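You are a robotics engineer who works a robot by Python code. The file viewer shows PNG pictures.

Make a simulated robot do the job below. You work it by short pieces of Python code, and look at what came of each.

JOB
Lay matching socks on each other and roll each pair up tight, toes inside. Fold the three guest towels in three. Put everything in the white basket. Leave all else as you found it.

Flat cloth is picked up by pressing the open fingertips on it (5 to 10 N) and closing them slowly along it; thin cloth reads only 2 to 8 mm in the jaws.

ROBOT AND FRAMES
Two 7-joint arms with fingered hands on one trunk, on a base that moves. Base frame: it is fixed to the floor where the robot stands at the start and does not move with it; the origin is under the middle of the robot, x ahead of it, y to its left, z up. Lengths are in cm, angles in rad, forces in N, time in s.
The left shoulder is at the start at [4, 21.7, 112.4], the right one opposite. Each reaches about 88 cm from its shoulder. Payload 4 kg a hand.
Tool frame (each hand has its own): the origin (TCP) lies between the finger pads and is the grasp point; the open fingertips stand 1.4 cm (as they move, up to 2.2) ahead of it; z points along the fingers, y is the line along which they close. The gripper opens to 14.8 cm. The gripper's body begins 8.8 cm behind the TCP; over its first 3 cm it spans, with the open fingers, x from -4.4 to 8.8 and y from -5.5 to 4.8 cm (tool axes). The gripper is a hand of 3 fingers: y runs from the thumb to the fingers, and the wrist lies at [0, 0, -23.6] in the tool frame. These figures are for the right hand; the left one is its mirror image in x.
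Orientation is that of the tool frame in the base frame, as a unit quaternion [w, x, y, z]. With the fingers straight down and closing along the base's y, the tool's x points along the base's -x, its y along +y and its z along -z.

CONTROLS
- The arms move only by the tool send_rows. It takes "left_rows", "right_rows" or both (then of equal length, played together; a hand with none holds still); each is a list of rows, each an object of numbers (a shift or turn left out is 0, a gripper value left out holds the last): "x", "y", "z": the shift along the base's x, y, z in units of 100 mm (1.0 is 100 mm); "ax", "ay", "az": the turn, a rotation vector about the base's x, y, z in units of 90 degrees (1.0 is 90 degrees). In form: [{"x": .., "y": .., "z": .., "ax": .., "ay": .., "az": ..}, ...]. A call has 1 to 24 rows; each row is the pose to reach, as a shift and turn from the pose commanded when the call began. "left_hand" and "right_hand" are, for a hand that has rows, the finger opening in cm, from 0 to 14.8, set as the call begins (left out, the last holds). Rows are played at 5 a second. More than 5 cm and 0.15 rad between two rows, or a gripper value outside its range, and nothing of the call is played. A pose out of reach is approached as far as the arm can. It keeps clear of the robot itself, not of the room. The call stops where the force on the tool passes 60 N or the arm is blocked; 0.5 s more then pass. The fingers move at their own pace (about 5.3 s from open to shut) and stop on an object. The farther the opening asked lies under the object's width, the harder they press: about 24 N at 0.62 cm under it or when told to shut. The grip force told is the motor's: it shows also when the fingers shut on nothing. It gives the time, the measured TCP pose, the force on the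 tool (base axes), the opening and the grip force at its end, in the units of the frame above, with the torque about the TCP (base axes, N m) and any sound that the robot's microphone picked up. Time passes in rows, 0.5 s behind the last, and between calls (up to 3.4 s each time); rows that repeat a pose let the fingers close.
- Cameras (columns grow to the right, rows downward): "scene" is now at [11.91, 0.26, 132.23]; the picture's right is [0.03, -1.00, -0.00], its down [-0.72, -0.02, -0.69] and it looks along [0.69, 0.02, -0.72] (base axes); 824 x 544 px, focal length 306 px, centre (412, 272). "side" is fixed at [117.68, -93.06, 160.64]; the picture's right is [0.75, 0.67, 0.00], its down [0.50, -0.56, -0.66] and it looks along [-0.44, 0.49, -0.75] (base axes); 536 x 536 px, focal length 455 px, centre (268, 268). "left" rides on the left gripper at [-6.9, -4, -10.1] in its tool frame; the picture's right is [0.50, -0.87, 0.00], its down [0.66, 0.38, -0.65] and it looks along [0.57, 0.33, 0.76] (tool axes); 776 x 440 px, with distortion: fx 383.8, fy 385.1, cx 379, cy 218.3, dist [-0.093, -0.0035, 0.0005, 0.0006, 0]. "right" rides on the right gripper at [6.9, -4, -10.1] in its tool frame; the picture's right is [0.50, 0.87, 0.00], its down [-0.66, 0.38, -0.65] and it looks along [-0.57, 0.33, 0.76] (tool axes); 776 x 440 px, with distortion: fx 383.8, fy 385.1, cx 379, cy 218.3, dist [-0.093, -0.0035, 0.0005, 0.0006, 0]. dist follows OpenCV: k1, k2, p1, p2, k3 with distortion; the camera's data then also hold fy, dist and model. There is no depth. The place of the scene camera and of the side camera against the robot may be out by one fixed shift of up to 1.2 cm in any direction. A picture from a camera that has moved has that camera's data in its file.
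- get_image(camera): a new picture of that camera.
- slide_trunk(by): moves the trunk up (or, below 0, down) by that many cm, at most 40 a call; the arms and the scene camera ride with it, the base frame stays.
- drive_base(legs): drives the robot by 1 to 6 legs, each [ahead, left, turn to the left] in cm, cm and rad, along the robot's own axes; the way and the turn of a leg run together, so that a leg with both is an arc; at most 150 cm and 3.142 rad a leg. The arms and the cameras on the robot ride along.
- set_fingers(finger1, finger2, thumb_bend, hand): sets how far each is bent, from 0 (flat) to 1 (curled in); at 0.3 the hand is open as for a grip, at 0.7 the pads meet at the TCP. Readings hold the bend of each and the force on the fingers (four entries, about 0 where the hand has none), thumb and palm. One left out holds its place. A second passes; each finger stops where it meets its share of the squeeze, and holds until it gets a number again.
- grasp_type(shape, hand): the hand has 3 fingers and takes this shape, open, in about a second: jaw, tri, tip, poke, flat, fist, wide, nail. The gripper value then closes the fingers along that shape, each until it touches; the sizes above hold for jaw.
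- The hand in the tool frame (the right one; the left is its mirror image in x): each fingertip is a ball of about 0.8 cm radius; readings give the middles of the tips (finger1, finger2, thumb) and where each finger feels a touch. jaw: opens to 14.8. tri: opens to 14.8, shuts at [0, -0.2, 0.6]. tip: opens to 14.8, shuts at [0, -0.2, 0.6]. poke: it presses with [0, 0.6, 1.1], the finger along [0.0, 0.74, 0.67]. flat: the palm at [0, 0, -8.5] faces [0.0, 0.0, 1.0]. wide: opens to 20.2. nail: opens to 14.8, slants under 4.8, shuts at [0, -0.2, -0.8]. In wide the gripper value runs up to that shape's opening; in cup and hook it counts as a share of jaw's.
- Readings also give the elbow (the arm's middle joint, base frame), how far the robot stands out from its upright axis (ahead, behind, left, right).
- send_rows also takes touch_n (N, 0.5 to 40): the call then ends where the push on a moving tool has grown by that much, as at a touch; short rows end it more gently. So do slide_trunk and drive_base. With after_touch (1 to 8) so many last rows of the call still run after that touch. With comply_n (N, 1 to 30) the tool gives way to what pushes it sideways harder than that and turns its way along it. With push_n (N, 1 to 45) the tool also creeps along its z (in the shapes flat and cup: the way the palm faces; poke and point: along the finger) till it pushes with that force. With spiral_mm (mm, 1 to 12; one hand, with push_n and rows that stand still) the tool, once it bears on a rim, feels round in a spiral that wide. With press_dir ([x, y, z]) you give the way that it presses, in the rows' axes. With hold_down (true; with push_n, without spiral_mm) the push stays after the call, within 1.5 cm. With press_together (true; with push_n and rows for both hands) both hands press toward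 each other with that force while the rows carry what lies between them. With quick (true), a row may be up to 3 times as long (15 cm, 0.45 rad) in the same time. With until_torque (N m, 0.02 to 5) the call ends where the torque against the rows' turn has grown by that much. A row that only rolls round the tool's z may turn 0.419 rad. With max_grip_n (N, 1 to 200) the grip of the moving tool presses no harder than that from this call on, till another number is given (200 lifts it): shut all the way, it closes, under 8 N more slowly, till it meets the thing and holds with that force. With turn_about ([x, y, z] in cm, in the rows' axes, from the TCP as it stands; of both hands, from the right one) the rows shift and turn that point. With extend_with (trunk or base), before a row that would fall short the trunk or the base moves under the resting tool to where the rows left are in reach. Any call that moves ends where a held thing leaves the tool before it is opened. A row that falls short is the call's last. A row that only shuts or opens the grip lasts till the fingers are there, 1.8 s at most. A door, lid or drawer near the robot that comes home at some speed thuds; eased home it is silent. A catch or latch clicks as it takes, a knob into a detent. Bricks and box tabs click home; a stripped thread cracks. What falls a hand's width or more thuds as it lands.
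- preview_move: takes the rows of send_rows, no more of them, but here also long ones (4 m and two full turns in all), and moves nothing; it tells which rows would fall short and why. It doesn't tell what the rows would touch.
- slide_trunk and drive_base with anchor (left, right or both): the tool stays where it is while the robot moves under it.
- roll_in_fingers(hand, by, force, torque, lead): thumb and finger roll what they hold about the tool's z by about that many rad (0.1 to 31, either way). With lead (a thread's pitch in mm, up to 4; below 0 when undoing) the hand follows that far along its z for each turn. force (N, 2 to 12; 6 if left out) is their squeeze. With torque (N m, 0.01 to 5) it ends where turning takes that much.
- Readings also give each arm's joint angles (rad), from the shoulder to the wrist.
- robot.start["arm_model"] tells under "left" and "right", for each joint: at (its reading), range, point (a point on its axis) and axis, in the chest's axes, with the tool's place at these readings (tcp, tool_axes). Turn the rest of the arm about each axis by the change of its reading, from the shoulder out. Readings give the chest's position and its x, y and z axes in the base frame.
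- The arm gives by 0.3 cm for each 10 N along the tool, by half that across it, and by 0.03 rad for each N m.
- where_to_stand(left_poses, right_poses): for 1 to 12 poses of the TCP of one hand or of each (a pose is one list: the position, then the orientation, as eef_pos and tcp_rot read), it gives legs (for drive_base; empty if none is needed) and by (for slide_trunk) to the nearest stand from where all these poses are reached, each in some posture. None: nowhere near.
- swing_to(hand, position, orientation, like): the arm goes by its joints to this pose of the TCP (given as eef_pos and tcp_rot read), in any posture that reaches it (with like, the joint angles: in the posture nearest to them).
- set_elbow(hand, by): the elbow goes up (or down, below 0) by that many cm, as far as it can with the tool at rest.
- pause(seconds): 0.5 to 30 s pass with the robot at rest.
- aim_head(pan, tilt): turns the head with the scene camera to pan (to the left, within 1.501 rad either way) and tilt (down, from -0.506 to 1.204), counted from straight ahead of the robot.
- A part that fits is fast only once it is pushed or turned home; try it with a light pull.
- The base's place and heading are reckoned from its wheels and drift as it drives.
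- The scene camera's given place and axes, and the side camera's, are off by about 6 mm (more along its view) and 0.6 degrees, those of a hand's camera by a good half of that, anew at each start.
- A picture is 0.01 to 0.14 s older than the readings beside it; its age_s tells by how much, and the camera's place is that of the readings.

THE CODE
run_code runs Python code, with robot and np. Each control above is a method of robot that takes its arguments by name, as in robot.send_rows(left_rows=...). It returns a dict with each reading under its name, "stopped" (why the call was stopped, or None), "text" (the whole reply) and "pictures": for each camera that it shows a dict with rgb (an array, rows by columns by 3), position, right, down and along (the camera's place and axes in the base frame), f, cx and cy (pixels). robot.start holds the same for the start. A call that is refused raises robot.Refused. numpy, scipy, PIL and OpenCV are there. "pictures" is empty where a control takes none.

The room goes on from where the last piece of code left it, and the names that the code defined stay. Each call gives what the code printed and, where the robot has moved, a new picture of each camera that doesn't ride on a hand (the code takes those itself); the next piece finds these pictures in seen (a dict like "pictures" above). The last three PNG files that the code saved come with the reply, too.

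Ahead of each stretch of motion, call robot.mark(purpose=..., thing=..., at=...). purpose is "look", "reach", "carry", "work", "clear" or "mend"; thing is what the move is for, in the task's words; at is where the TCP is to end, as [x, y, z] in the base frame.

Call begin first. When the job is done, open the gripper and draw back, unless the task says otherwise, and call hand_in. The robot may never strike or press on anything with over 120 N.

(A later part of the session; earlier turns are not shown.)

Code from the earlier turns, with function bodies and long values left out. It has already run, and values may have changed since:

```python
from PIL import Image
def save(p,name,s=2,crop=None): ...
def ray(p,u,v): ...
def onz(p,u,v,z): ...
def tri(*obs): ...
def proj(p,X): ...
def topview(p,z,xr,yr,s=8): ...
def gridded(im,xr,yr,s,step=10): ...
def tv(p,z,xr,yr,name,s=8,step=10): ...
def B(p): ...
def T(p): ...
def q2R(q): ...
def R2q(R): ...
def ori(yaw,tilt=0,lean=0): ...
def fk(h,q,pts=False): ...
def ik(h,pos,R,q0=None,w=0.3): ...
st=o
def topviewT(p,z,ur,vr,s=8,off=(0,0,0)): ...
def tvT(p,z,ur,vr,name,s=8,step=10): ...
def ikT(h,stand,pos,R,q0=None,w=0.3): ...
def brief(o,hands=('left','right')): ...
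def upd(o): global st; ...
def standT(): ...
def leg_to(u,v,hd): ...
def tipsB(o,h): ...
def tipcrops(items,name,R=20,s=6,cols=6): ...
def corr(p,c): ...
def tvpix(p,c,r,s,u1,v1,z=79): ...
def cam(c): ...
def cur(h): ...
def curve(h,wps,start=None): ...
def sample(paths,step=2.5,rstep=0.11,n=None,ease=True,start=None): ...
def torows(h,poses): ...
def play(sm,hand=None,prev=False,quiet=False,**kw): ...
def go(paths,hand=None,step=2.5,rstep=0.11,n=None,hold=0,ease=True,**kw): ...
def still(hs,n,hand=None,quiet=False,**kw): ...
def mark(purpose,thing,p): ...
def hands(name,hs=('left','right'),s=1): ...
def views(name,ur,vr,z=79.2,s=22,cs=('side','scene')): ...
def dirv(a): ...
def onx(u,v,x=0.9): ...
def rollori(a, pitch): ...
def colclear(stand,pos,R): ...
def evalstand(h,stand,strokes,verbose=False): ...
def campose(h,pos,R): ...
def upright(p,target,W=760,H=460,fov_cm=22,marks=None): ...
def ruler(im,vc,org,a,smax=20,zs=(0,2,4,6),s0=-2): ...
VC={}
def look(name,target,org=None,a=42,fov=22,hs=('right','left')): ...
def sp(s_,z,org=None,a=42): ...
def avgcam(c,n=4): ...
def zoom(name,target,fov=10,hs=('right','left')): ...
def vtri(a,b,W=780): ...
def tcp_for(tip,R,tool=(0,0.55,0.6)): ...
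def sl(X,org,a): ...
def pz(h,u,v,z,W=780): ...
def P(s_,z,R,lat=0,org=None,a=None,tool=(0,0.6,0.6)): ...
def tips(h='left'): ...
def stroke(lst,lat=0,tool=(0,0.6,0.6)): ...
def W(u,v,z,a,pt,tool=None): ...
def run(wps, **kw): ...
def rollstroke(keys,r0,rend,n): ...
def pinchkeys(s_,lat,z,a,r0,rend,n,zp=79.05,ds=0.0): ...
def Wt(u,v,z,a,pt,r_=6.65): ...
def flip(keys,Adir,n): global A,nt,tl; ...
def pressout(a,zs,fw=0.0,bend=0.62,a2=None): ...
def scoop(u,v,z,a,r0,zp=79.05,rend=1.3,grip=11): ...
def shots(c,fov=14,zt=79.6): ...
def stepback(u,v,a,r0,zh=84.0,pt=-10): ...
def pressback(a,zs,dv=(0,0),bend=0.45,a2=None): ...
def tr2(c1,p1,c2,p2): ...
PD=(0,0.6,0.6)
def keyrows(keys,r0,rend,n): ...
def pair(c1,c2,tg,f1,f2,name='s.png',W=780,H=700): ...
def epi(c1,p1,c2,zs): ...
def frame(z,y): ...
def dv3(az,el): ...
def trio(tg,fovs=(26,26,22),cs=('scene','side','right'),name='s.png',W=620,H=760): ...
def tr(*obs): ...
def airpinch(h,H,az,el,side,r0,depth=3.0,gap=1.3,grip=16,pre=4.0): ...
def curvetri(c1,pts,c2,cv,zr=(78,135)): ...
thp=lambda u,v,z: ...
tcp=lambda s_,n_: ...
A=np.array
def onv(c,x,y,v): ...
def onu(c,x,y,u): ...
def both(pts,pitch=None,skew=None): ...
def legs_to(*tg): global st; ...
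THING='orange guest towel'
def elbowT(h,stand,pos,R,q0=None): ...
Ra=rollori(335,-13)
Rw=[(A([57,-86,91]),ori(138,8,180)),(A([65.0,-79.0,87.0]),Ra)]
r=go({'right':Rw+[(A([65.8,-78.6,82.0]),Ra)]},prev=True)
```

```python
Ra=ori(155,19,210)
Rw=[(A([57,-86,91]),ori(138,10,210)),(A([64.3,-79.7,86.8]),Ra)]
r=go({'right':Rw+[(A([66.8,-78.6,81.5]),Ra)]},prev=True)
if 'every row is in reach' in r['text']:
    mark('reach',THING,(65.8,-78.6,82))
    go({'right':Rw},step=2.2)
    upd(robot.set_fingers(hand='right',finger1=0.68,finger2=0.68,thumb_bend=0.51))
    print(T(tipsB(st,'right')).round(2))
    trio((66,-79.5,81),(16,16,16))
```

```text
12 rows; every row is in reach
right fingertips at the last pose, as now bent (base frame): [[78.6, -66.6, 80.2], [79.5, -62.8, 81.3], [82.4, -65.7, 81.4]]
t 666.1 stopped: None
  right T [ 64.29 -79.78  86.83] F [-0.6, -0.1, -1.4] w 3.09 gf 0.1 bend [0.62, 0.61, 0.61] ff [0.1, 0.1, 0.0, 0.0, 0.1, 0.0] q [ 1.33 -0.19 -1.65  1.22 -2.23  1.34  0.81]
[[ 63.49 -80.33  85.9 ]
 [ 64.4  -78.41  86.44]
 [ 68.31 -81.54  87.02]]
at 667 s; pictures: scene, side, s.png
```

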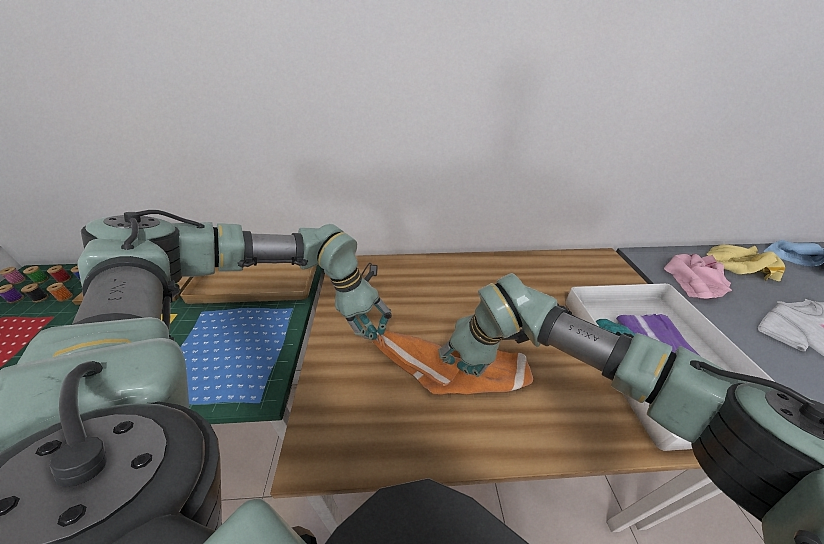

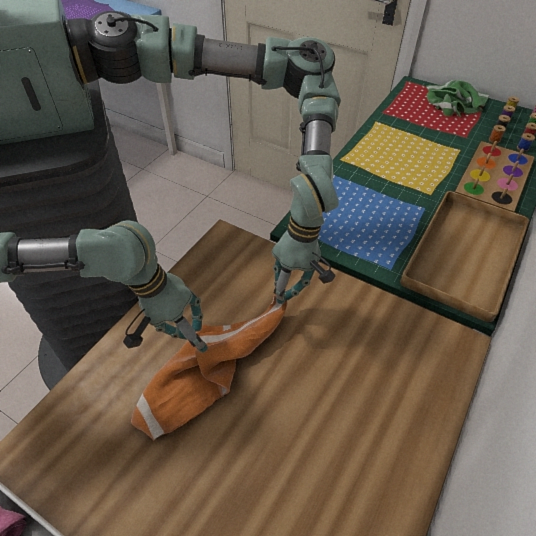

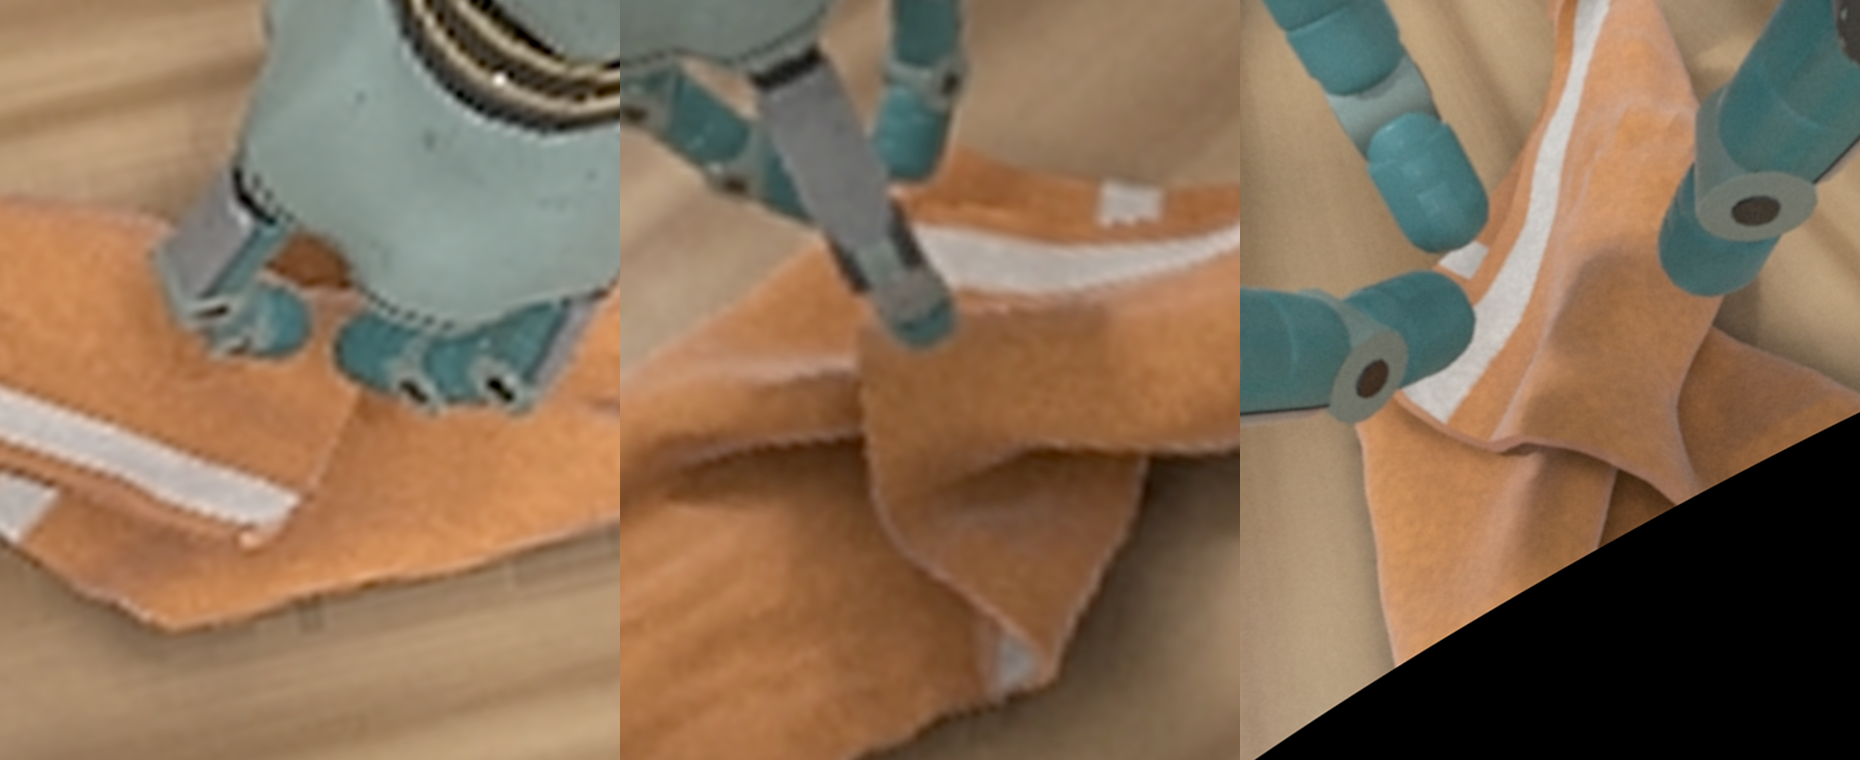

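```python
rp=[(157,398),(207,425),(235,440),(255,447),(275,444),(295,443),(335,452),(380,463),(420,482),(450,502)]
print(curvetri('right',rp,'scene',[(250,547),(298,500),(325,455),(352,405),(375,350),(400,295)],(78,86)))
print(curvetri('right',rp,'side',[(262,225),(250,280),(240,325),(242,400),(245,440),(260,505),(295,560),(350,595),(430,670)],(78,86)))
print('under fold edge',curvetri('right',[(376,475),(368,510),(360,545)],'side',[(240,440),(160,442),(80,460),(30,480)],(78,86)))
print('far silhouette',[T(onz(VC['right'],x,y,82)).round(1) for x,y in [(437,400),(450,360),(480,300)]])
print('side silhouette near',[T(onz(VC['side'],x,y,82.5)).round(1) for x,y in [(240,325),(350,310),(450,302)]])
print('side far overhang',[T(onz(VC['side'],x,y,81.5)).round(1) for x,y in [(330,480),(420,452),(520,452)]])
```

```text
[([62.2, -78.5, 80.7], 24.4), ([63.3, -78.0, 78.1], 17.7), ([63.9, -78.7, 78.0], 13.5), ([64.4, -79.1, 78.0], 11.0), ([65.0, -79.3, 78.1], 0.4), ([65.4, -80.0, 79.0], 0.3), ([66.2, -80.8, 79.3], 0.1), ([67.2, -81.6, 79.4], 0.2), ([68.2, -82.1, 78.7], 0.3), ([68.9, -82.7, 78.0], 5.0)]
[([62.2, -78.0, 80.0], 0.7), ([63.2, -79.3, 80.1], 0.6), ([63.8, -79.9, 79.9], 0.1), ([64.2, -80.3, 79.9], 0.6), ([64.6, -80.7, 80.4], 0.2), ([65.0, -81.0, 80.8], 0.9), ([65.8, -81.7, 80.9], 0.5), ([66.8, -82.3, 80.9], 0.3), ([67.8, -82.7, 79.9], 0.5), ([68.7, -82.9, 78.7], 14.1)]
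under fold edge [([66.0, -83.4, 82.6], 0.3), ([65.5, -84.2, 82.8], 0.3), ([65.1, -84.7, 82.7], 0.3)]
far silhouette [array([ 68.3, -81.8,  82. ]), array([ 69.2, -80.8,  82. ]), array([ 70.8, -79.3,  82. ])]
side silhouette near [array([ 64.2, -80.3,  82.5]), array([ 65.8, -77.9,  82.5]), array([ 67.5, -75.9,  82.5])]
side far overhang [array([ 68.7, -81.4,  81.5]), array([ 69.7, -79.2,  81.5]), array([ 71.4, -77.3,  81.5])]
at 667 s; pictures: none, as the robot has not moved
```

```python
def vcam(o_,target,W=620,H=760,fov_cm=16):
    o_=A(o_,float);f_=B(target)-o_;dist=np.linalg.norm(f_);f_/=dist
    r_=np.cross(f_,[0,0,1]);r_/=np.linalg.norm(r_);d_=np.cross(f_,r_)
    return dict(position=o_,right=r_,down=d_,along=f_,f=W*dist/fov_cm,cx=W/2,cy=H/2)
pr,Rr=cur('right');off=Rr.inv().apply(T(VC['right']['position'])-pr);print(off)
VC['r0']=vcam(B(A([50,-92,93.])+ori(120,4,220).apply(off)),(64.5,-78,80))
VC['s0']=vcam(VC['scene']['position'],(64.5,-78,80));VC['d0']=vcam(VC['side']['position'],(64.5,-78,80))
e0=[(205,398),(237,405),(295,420),(325,428),(350,426),(375,402),(405,380),(440,370),(480,368),(515,380),(545,404),(575,418),(620,405)]
print(curvetri('right',rp,'r0',e0,(78,86)))
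print('under fold edge',curvetri('right',[(376,475),(368,510),(360,545)],'r0',[(483,388),(495,420),(510,465),(515,500)],(78,86)))
print('side pts on r0 edge',curvetri('r0',e0,'d0',[(262,250),(252,330),(240,375),(240,450),(247,520),(275,595),(330,650),(420,720)],(78,86)))
print('scene pts on r0 edge',curvetri('r0',e0,'s0',[(288,466),(312,445),(337,416),(375,345),(420,265),(447,215),(452,170),(440,90)],(78,86)))
```

```text
[  6.97873194  -3.98233128 -10.02111234]
[([62.2, -78.4, 80.6], 0.3), ([63.2, -79.3, 80.1], 0.3), ([63.8, -80.0, 80.1], 0.4), ([63.9, -81.7, 82.3], 0.4), ([64.3, -81.9, 82.4], 0.2), ([64.7, -82.0, 82.4], 0.2), ([65.5, -82.5, 82.5], 0.6), ([66.4, -82.8, 81.9], 0.3), ([67.4, -83.1, 80.9], 0.4), ([68.1, -83.6, 80.3], 0.6)]
under fold edge [([66.7, -82.3, 80.4], 0.3), ([66.1, -83.1, 80.3], 0.1), ([65.6, -83.8, 80.3], 0.2)]
side pts on r0 edge [([61.7, -77.2, 80.4], 0.1), ([62.2, -77.8, 80.3], 0.6), ([63.1, -79.0, 80.1], 0.5), ([63.6, -79.6, 79.9], 0.6), ([64.0, -80.0, 80.0], 0.8), ([64.4, -80.4, 80.8], 0.6), ([65.0, -80.9, 81.4], 0.3), ([65.6, -81.5, 81.8], 0.6), ([66.4, -82.1, 81.8], 0.4), ([67.1, -82.6, 81.3], 0.3), ([68.0, -82.9, 80.2], 0.1), ([69.9, -82.5, 78.6], 0.3), ([71.8, -82.6, 78.0], 16.1)]
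scene pts on r0 edge [([62.0, -76.8, 80.0], 4.9), ([62.6, -77.4, 79.8], 0.4), ([63.6, -78.5, 79.5], 0.2), ([64.2, -78.9, 79.1], 0.6), ([64.7, -79.3, 79.2], 0.7), ([65.0, -79.9, 80.1], 0.2), ([65.4, -80.5, 81.0], 0.6), ([66.0, -81.1, 81.4], 0.5), ([66.7, -81.8, 81.4], 0.6), ([67.5, -82.3, 81.0], 0.1), ([68.3, -82.7, 80.0], 0.6), ([69.1, -83.1, 79.4], 0.3), ([70.3, -83.6, 79.4], 0.4)]
at 667 s; pictures: none, as the robot has not moved
```

```python
pd=A([64.9,-78.8,81.3]);t0=tcp_for(pd,Ra,PD)
mark('reach',THING,t0)
go({'right':[(t0+[-0.3,-0.2,2.2],Ra),(t0,Ra)]},step=0.9)
print(T(tipsB(st,'right')).round(2))
trio((66,-79.5,81),(16,16,16),name='a.png')
d_=dirv(335) if False else A([np.cos(np.radians(335)),np.sin(np.radians(335)),0])
mark('work',THING,t0+0.9*d_)
play({'right':[(t0+d_*0.9*min(1,(k+1)/10),Ra) for k in range(14)]},hand={'right':0},max_grip_n=16)
print(T(tipsB(st,'right')).round(2))
trio((66,-79.5,81),(16,16,16))
```

```text
t 669.0 stopped: None
  right T [ 65.26 -79.11  81.98] F [-0.4, 0.2, -0.7] w 3.54 gf 0.0 bend [0.68, 0.68, 0.51] ff [0.1, 0.1, 0.1, 0.0, 0.0, 0.0] q [ 1.24 -0.25 -1.68  1.08 -2.25  1.26  0.78]
[[ 64.55 -79.66  81.12]
 [ 65.35 -77.77  81.58]
 [ 69.26 -80.91  82.22]]
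t 671.9 stopped: None
  right T [ 66.1  -79.57  81.99] F [-0.6, 0.5, -1.2] w 0.0 gf 15.8 bend [0.7, 0.7, 0.67] ff [0.0, 0.0, 0.1, 0.0, 0.1, 0.0] q [ 1.24 -0.26 -1.67  1.03 -2.23  1.24  0.73]
[[ 66.01 -79.78  81.07]
 [ 66.49 -78.97  81.35]
 [ 67.56 -80.12  81.66]]
at 672 s; pictures: scene, side, a.png, s.png
```

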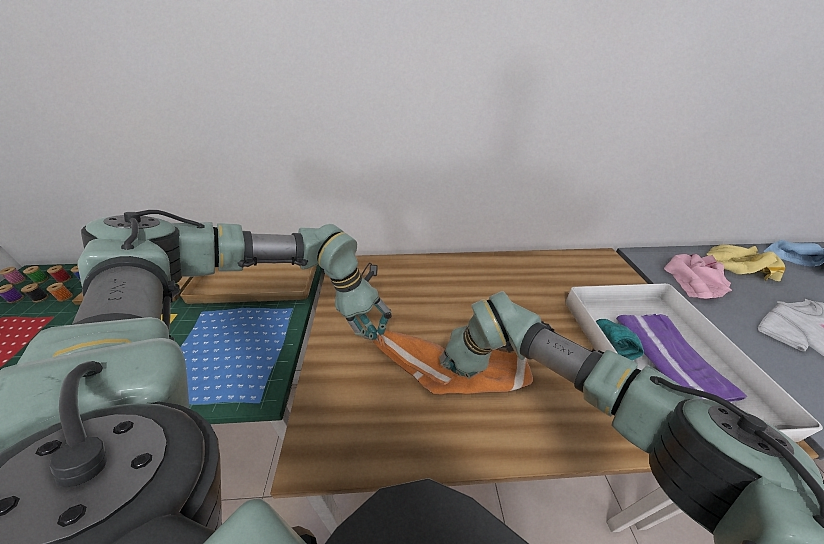

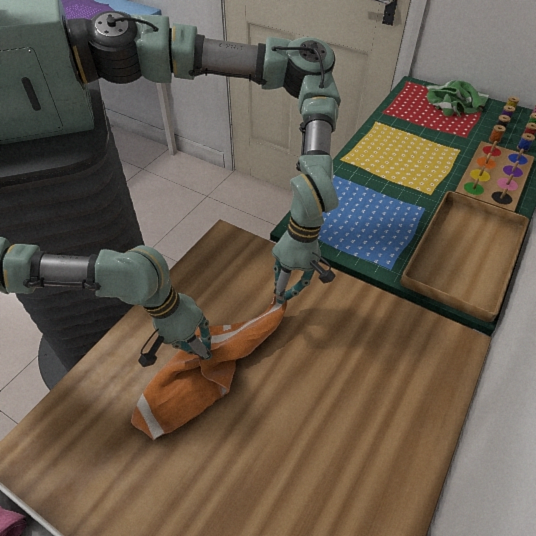

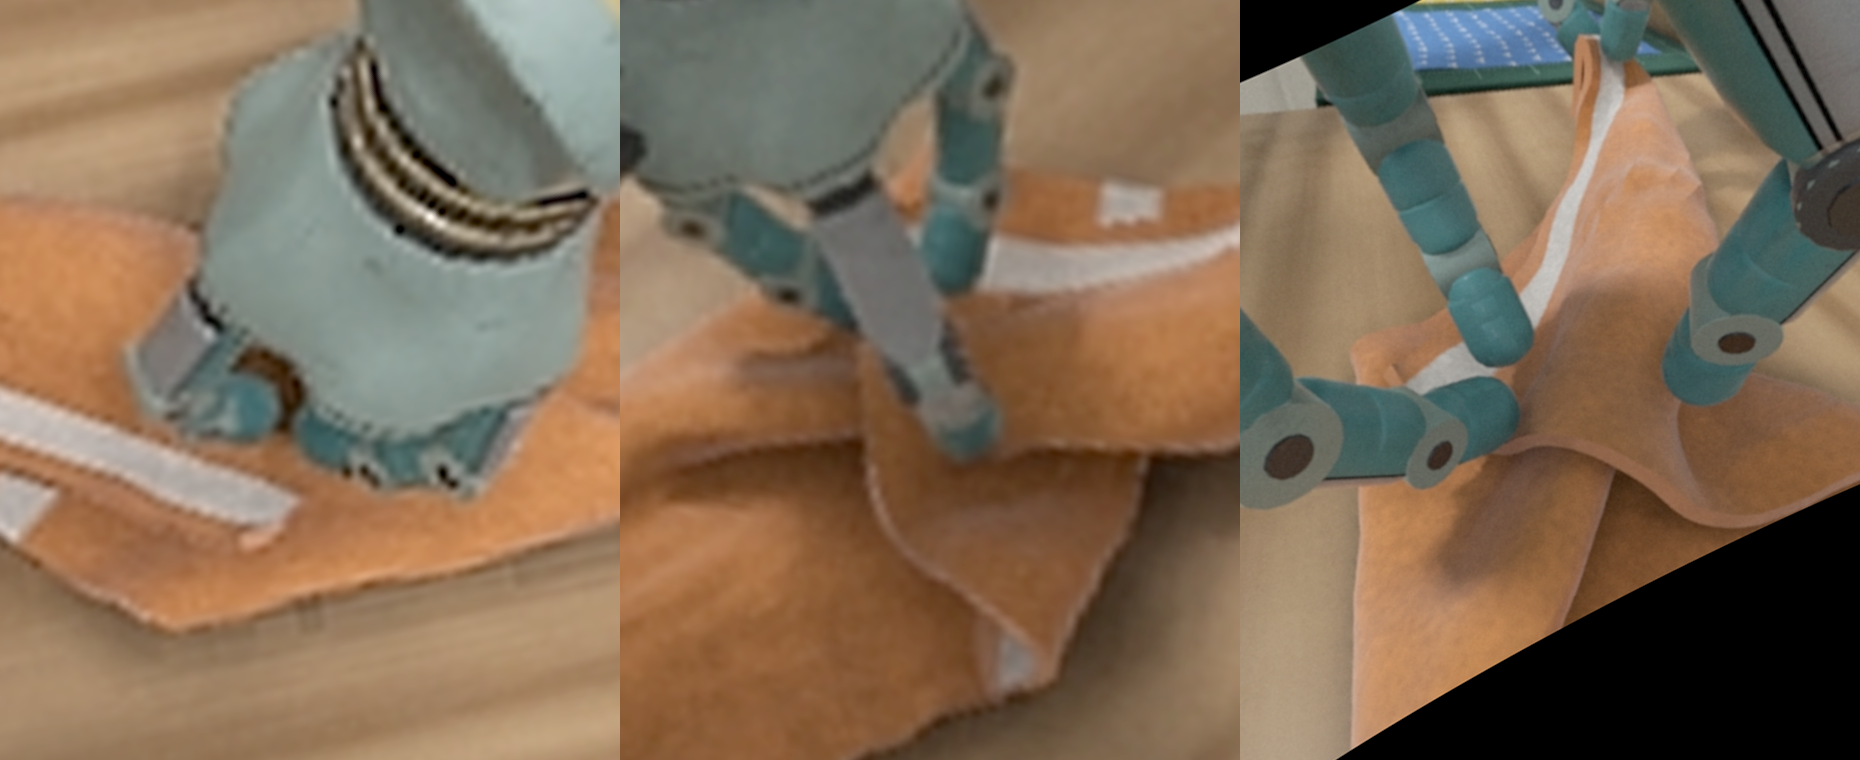

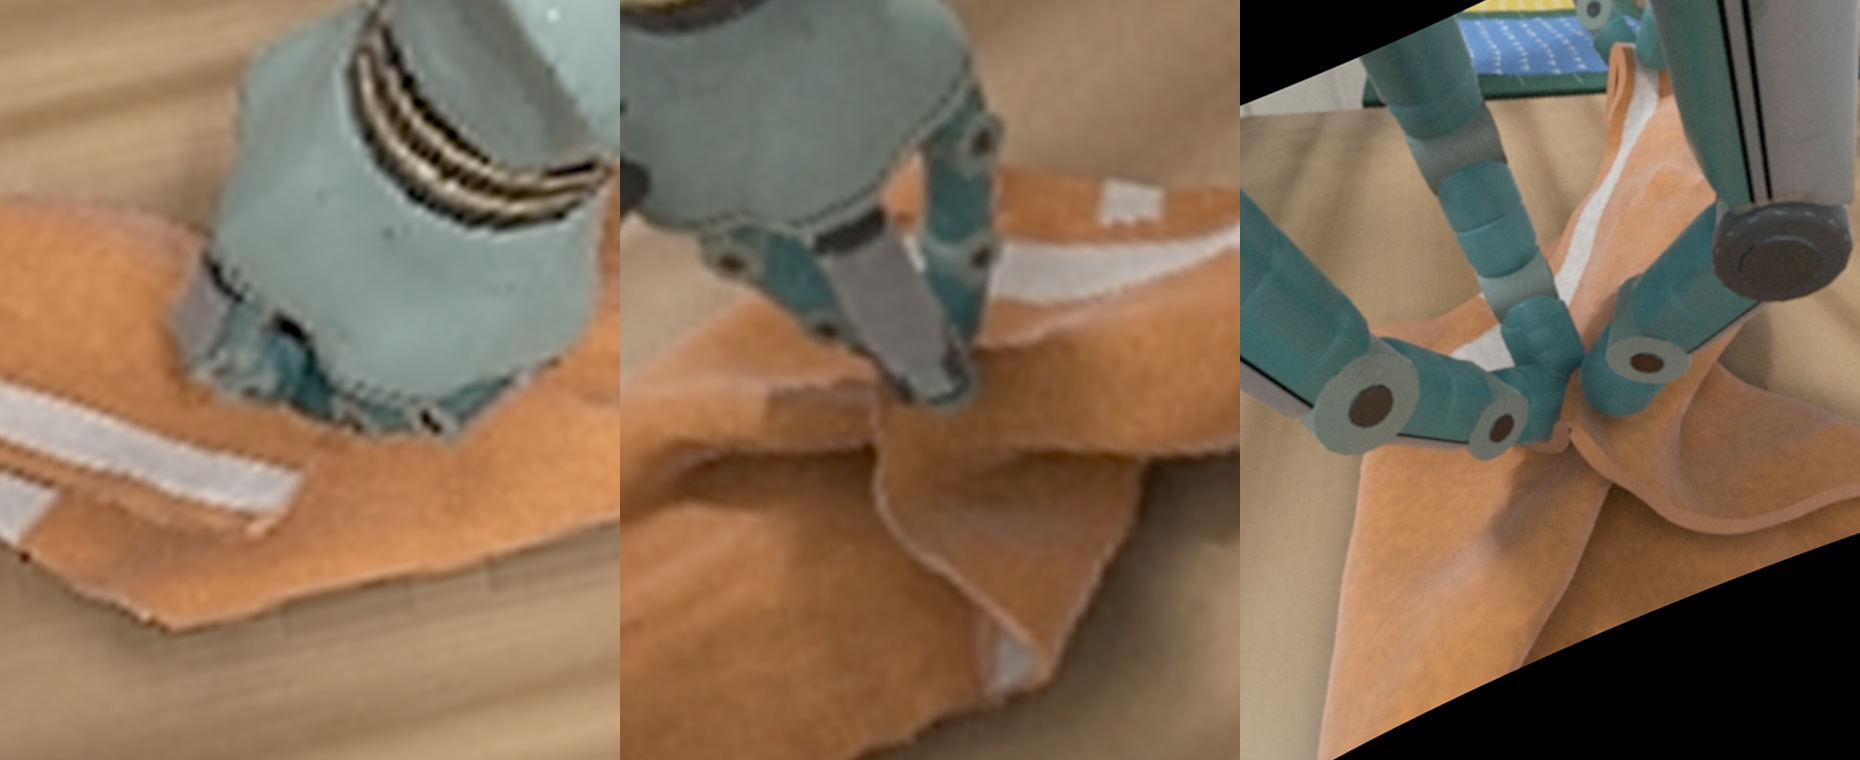

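```python
pl,Rl=cur('left');pr,Rr=cur('right')
mark('work',THING,pr+[-1.5,-1,6])
go({'left':[(pl+[-0.5,-1.5,4.5],Rl)],'right':[(pr+[-1.5,-1,6],Rr)]},step=0.9)
trio((66,-79.5,85),(24,24,24))
```

```text
t 674.2 stopped: None
  left T [ 73.53 -62.54  89.52] F [0.3, 0.3, -1.3] w 0.34 gf 15.8 bend [0.71, 0.71, 0.64] ff [0.0, 0.1, 0.0, 0.0, 0.0, 0.0] q [ 1.3   1.34 -1.54  1.79 -1.9   1.36 -0.75]
  right T [ 64.59 -80.53  87.97] F [-0.8, 0.7, -1.5] w 0.0 gf 16.0 bend [0.7, 0.7, 0.67] ff [0.0, 0.0, 0.1, 0.0, 0.1, 0.1] q [ 1.35 -0.17 -1.64  1.24 -2.22  1.34  0.81]
at 674 s; pictures: scene, side, s.png
```

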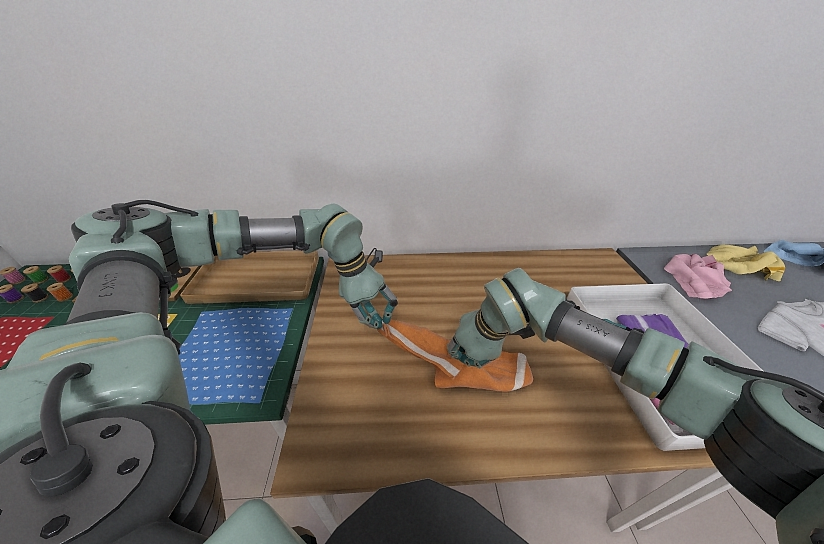

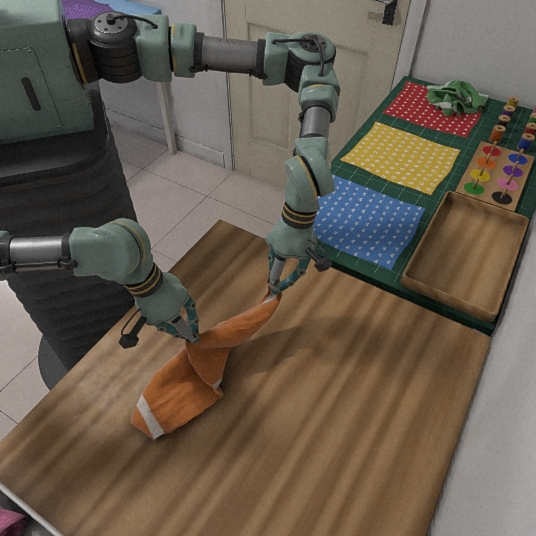

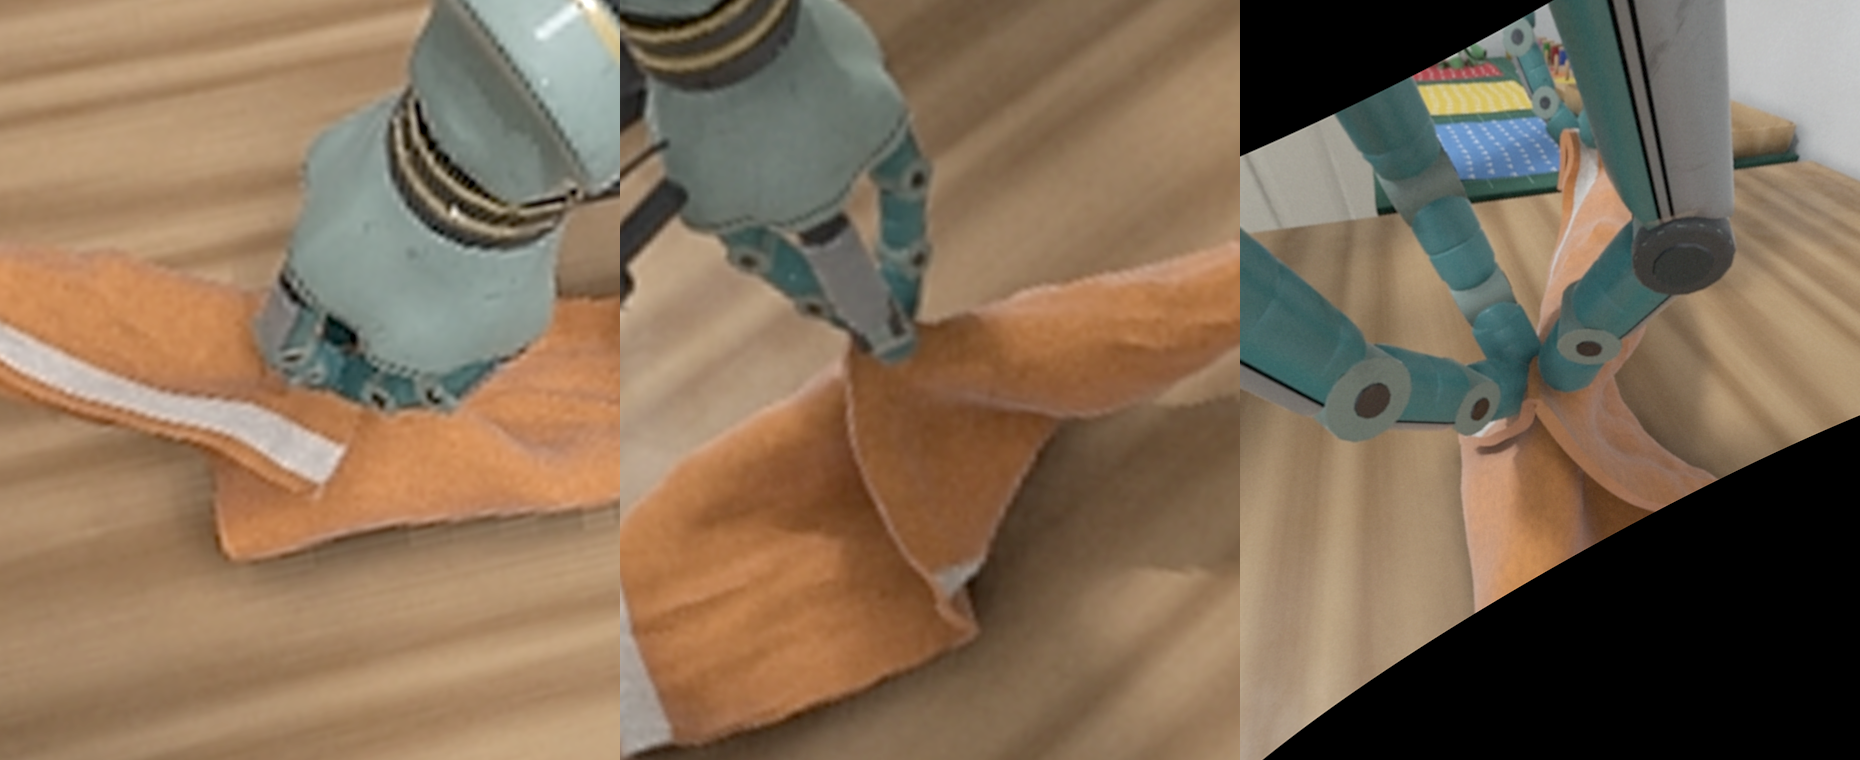

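```python
Lw=[(A([73,-72,98.5]),ori(78,15,85)),(A([72,-88,110]),ori(52,17,105)),(A([70.6,-103,117.3]),ori(30,18,115))]
Rw=[(A([59.5,-86.5,96.5]),ori(138,15,210)),(A([53.5,-95,107.5]),ori(112,10,200)),(A([50.9,-103,114.3]),ori(90,5,180))]
for a,b in zip(Lw,Rw): print(np.linalg.norm(a[0]-b[0]))
r=go({'left':Lw,'right':Rw},prev=True)
if 'every row is in reach' in r['text']:
    mark('work',THING,Rw[-1][0])
    go({'left':Lw,'right':Rw},step=2.0)
    trio((61,-103,98),(44,44,40))
```

```text
19.912307751739878
19.937402037376884
19.927117202445512
22 rows; every row is in reach
left fingertips at the last pose, as now bent (base frame): [[88.4, -89.0, 116.8], [87.9, -88.2, 116.4], [86.8, -89.8, 116.8]]
right fingertips at the last pose, as now bent (base frame): [[68.3, -91.9, 113.5], [69.3, -91.9, 113.6], [69.1, -93.5, 113.7]]
t 682.1 stopped: None
  left T [  70.63 -102.96  117.28] F [-1.1, 0.5, -0.2] w 0.34 gf 16.2 bend [0.72, 0.7, 0.64] ff [0.1, 0.1, 0.0, 0.0, 0.1, 0.0] q [ 1.91  0.26 -1.63  0.98 -1.96  1.76 -1.73]
  right T [  50.9  -102.96  114.28] F [-0.5, 0.1, -1.1] w 0.0 gf 16.4 bend [0.69, 0.71, 0.67] ff [0.0, 0.0, 0.0, 0.0, 0.0, 0.0] q [ 1.87  0.31 -1.5   1.5  -2.03  2.04  1.4 ]
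at 683 s; pictures: scene, side, s.png
```

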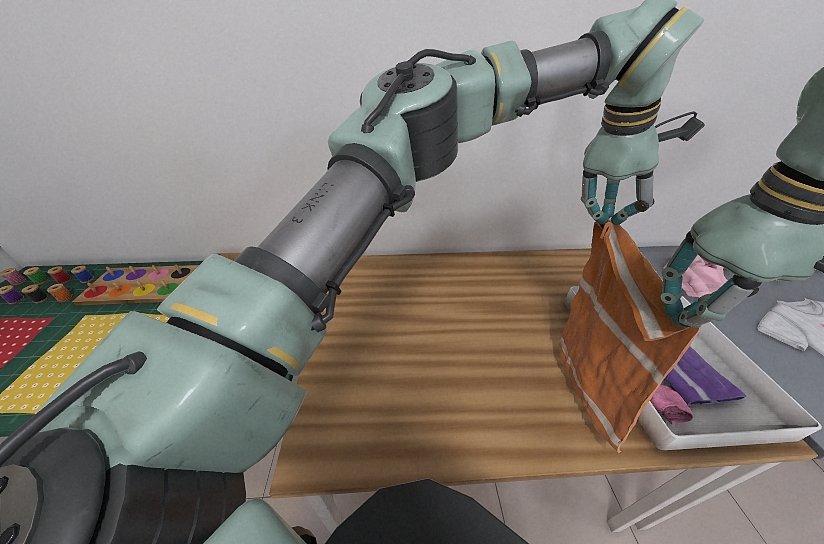

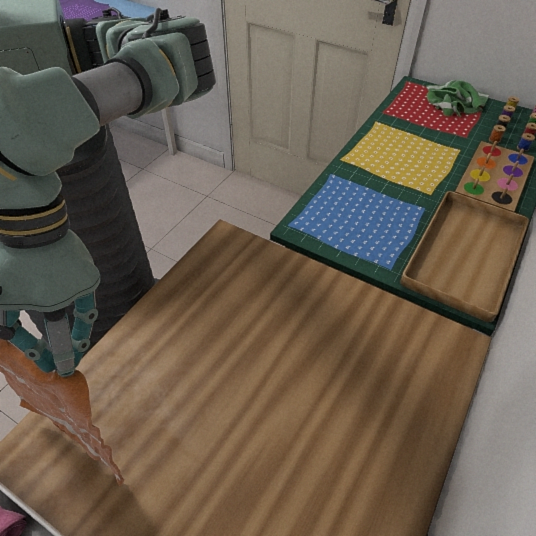

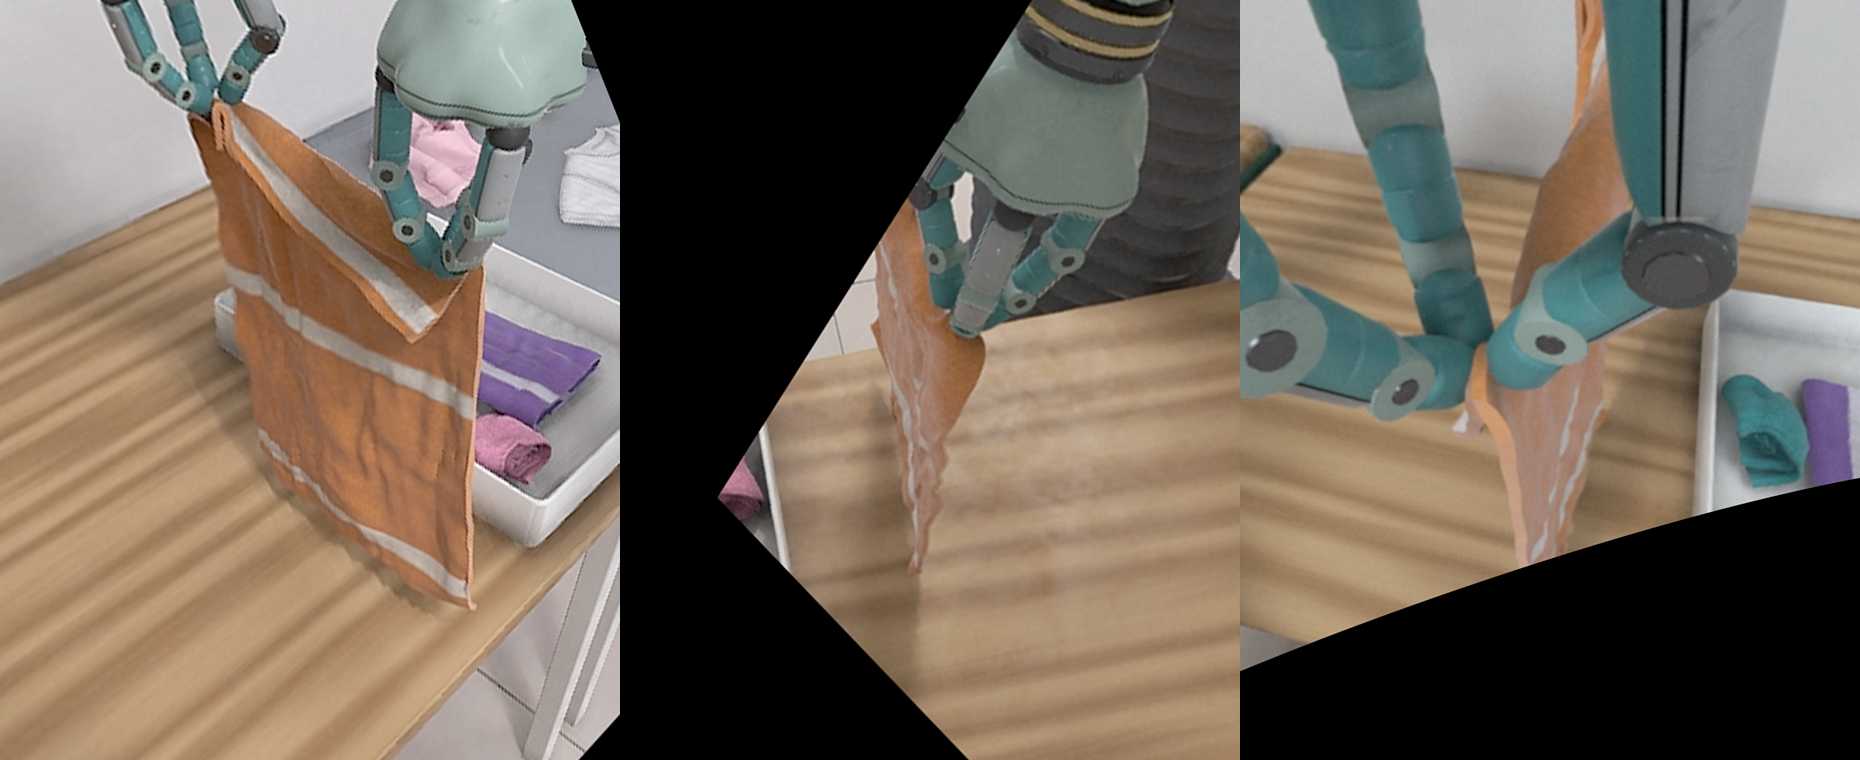

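```python
s_=VC['scene']
print('far bottom',tr(('scene',272,480),('side',915-620,573)))
for v in (-103,-104,-105): print(v,'near bottom',onv(s_,475,608,v),'near mid',onv(s_,474,405,v),'far mid',onv(s_,226,275,v),'far stripe',onv(s_,260,437,v),'near stripe',onv(s_,468,590,v),'A',onv(s_,413,342,v+2))
```

```text
far bottom (array([  67.97, -105.61,   80.07]), array([0.26, 0.26]))
-103 near bottom [  44.8 -103.    86.7] near mid [  47.5 -103.   104.5] far mid [  69.5 -103.   102.9] far stripe [  66.7 -103.    88.2] near stripe [  45.6 -103.    88.1] A [  50.9 -101.   108.5]
-104 near bottom [  45.3 -104.    85.1] near mid [  48.1 -104.   103.4] far mid [  70.7 -104.   101.7] far stripe [  67.8 -104.    86.7] near stripe [  46.2 -104.    86.5] A [  51.6 -102.   107.5]
-105 near bottom [  45.9 -105.    83.6] near mid [  48.7 -105.   102.3] far mid [  72.  -105.   100.6] far stripe [  69.  -105.    85.1] near stripe [  46.7 -105.    85. ] A [  52.3 -103.   106.5]
at 683 s; pictures: none, as the robot has not moved
```

```python
uL,uR=70.8,51.3
Lw=[(A([uL,-103,114.8]),ori(30,18,115)),(A([uL,-100.3,113.8]),ori(30,18,110)),(A([uL,-97,113.2]),ori(30,17,105)),(A([uL,-94,111.3]),ori(30,16,100)),(A([uL,-85.5,101]),ori(28,15,95)),(A([uL,-77,91.5]),ori(22,14,90)),(A([uL,-71.5,86]),ori(15,12,90)),(A([uL,-68.3,82.6]),ori(10,10,90))]
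Rw=[(A([uR,-103,109.8]),ori(90,5,180)),(A([uR,-100.3,108.8]),ori(90,5,180)),(A([uR,-97,108.2]),ori(90,5,180)),(A([uR,-94,106.3]),ori(90,5,190)),(A([uR,-85.8,96.3]),ori(90,6,220)),(A([uR,-78.5,88.2]),ori(90,10,260)),(A([uR,-75.3,84.8]),ori(90,13,270)),(A([uR,-74,82.6]),ori(90,14,270))]
print([round(np.linalg.norm(a[0]-b[0]),1) for a,b in zip(Lw,Rw)])
r=go({'left':Lw,'right':Rw},prev=True)
if 'every row is in reach' in r['text']:
    mark('work',THING,Rw[-1][0])
    go({'left':Lw[:4],'right':Rw[:4]},step=1.0,quiet=True)
    go({'left':Lw[4:],'right':Rw[4:]},step=1.8)
    views('c.png',(42,80),(-110,-60),z=78.6,s=18)
```

```text
[np.float64(20.1), np.float64(20.1), np.float64(20.1), np.float64(20.1), np.float64(20.1), np.float64(19.8), np.float64(19.9), np.float64(20.3)]
23 rows; every row is in reach
left fingertips at the last pose, as now bent (base frame): [[81.9, -54.7, 82.0], [81.6, -53.8, 81.7], [80.2, -55.0, 82.1]]
right fingertips at the last pose, as now bent (base frame): [[63.1, -63.2, 81.8], [64.2, -63.0, 81.9], [64.1, -64.7, 81.7]]
t 692.7 stopped: None
  left T [ 70.79 -68.32  82.65] F [0.1, 0.0, 0.3] w 0.34 gf 15.9 bend [0.72, 0.7, 0.64] ff [0.0, 0.0, 0.0, 0.0, 0.0, 0.1] q [ 1.32  1.14 -1.76  1.83 -2.1   1.2  -1.86]
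  right T [ 51.29 -73.99  82.56] F [-0.8, -0.1, -0.7] w 0.0 gf 15.3 bend [0.69, 0.71, 0.67] ff [0.0, 0.0, 0.0, 0.1, 0.0, 0.0] q [ 1.14 -0.13 -1.59  1.5  -2.35  1.65  2.  ]
at 693 s; pictures: scene, side, c.png
```

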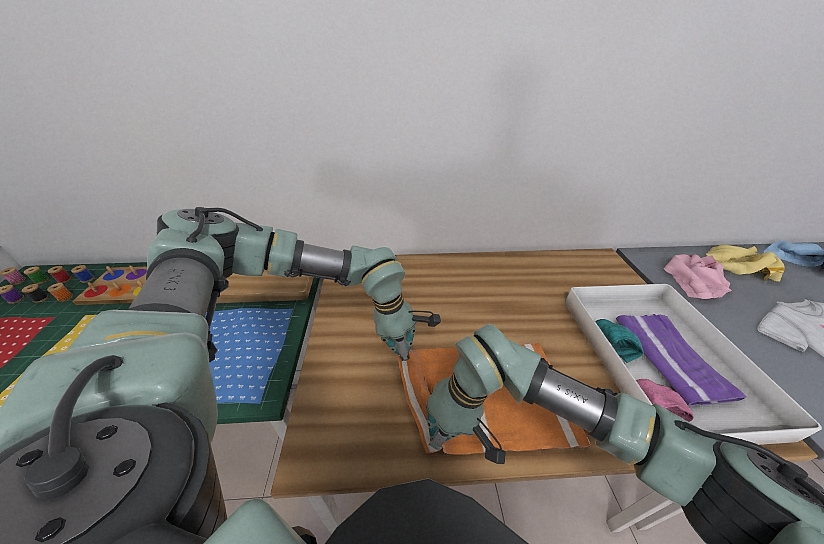

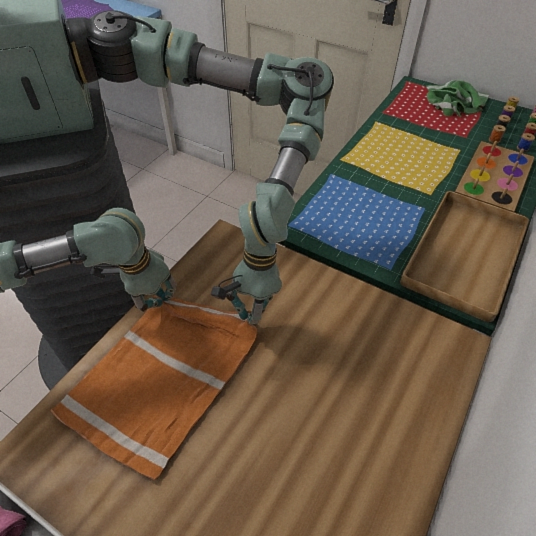

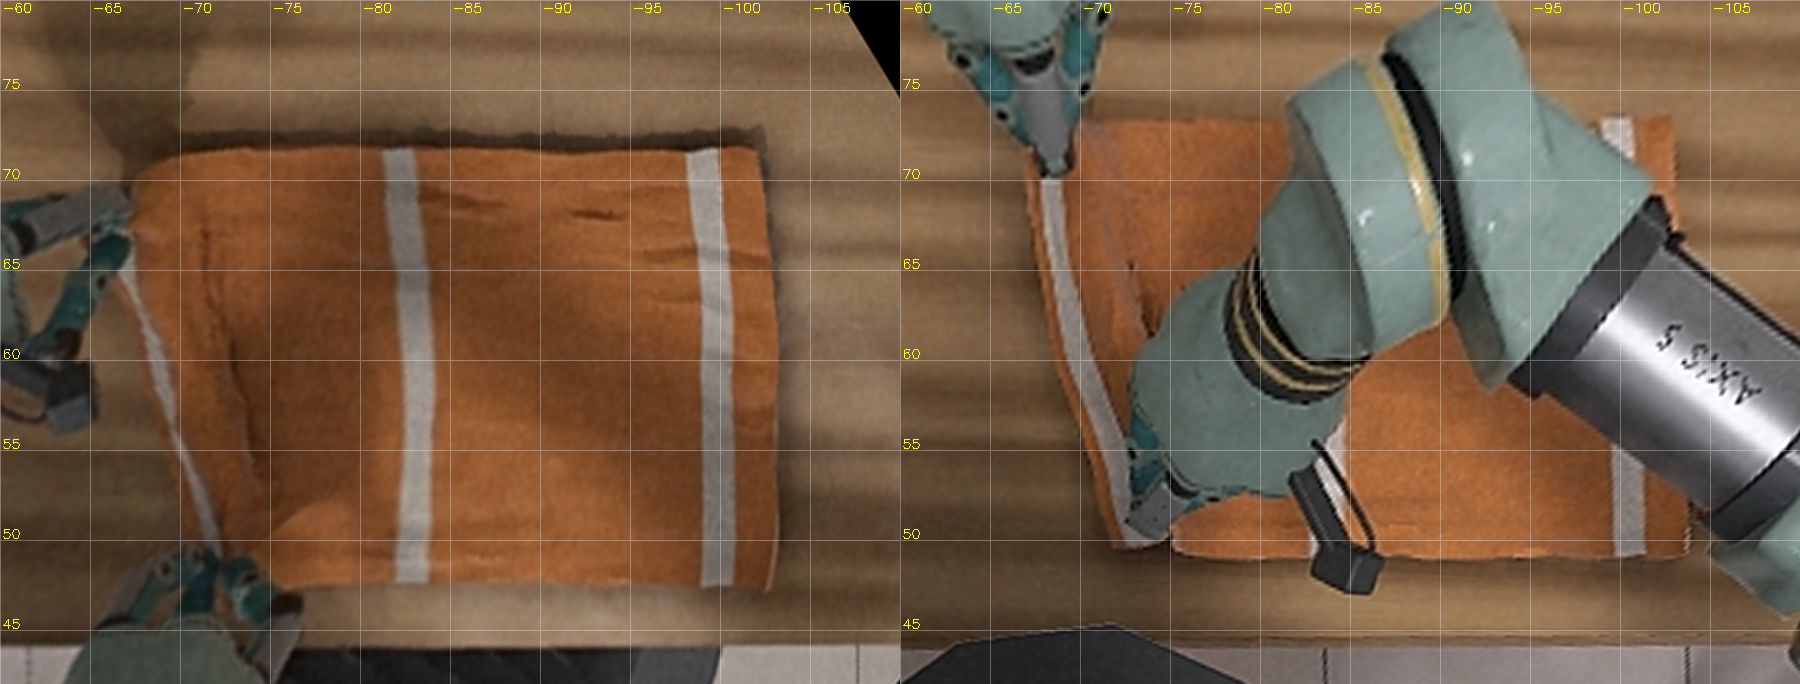

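```python
mark('clear',THING,cur('right')[0])
upd(robot.set_fingers(hand='right',finger1=0.68,finger2=0.68,thumb_bend=0.49))
upd(robot.set_fingers(hand='left',finger1=0.68,finger2=0.68,thumb_bend=0.49))
Rf=ori(91)
nearp=A([51.4,-88.9,0]);farp=A([71.1,-88.2,0])
Lw=[(A([70.9,-68.6,85.8]),ori(14,9,90)),(A([71,-77,87.5]),ori(52,5,90)),(farp+[0,1.0,84.5],Rf)]
Rw=[(A([51.3,-74.2,85.8]),ori(90,13,270)),(A([51.3,-80.5,87.5]),ori(90,7,270)),(nearp+[0,1.0,84.5],Rf)]
r=go({'left':Lw+[(farp+[0,0,79.8],Rf)],'right':Rw+[(nearp+[0,0,79.8],Rf)]},prev=True)
if 'every row is in reach' in r['text']:
    mark('reach',THING,nearp+[0,0,80])
    go({'left':Lw,'right':Rw},step=2.0,rstep=0.12)
    Image.fromarray(np.hstack([tvT(avgcam(c),78.6,(44,78),(-108,-62),None,14,5) for c in ('scene','left','right')])).save('d.png')
```

```text
18 rows; every row is in reach
left fingertips at the last pose, as now bent (base frame): [[86.9, -73.0, 79.2], [84.9, -73.4, 79.2], [86.9, -78.4, 79.2]]
right fingertips at the last pose, as now bent (base frame): [[65.6, -77.7, 79.2], [67.6, -77.3, 79.2], [67.7, -82.7, 79.2]]
t 699.1 stopped: None
  left T [ 71.09 -87.23  84.55] F [-0.8, 0.5, 0.4] w 3.81 gf 0.1 bend [0.68, 0.68, 0.49] ff [0.1, 0.0, 0.0, 0.0, 0.0, 0.1] q [ 1.35  0.55 -1.61  1.31 -2.21  1.64 -0.56]
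  right T [ 51.34 -87.92  84.52] F [-0.7, -0.2, 0.2] w 3.88 gf 0.1 bend [0.68, 0.67, 0.49] ff [0.0, 0.1, 0.0, 0.0, 0.0, 0.1] q [ 1.32  0.03 -1.69  1.56 -2.36  1.74  1.87]
at 699 s; pictures: scene, side, d.png
```

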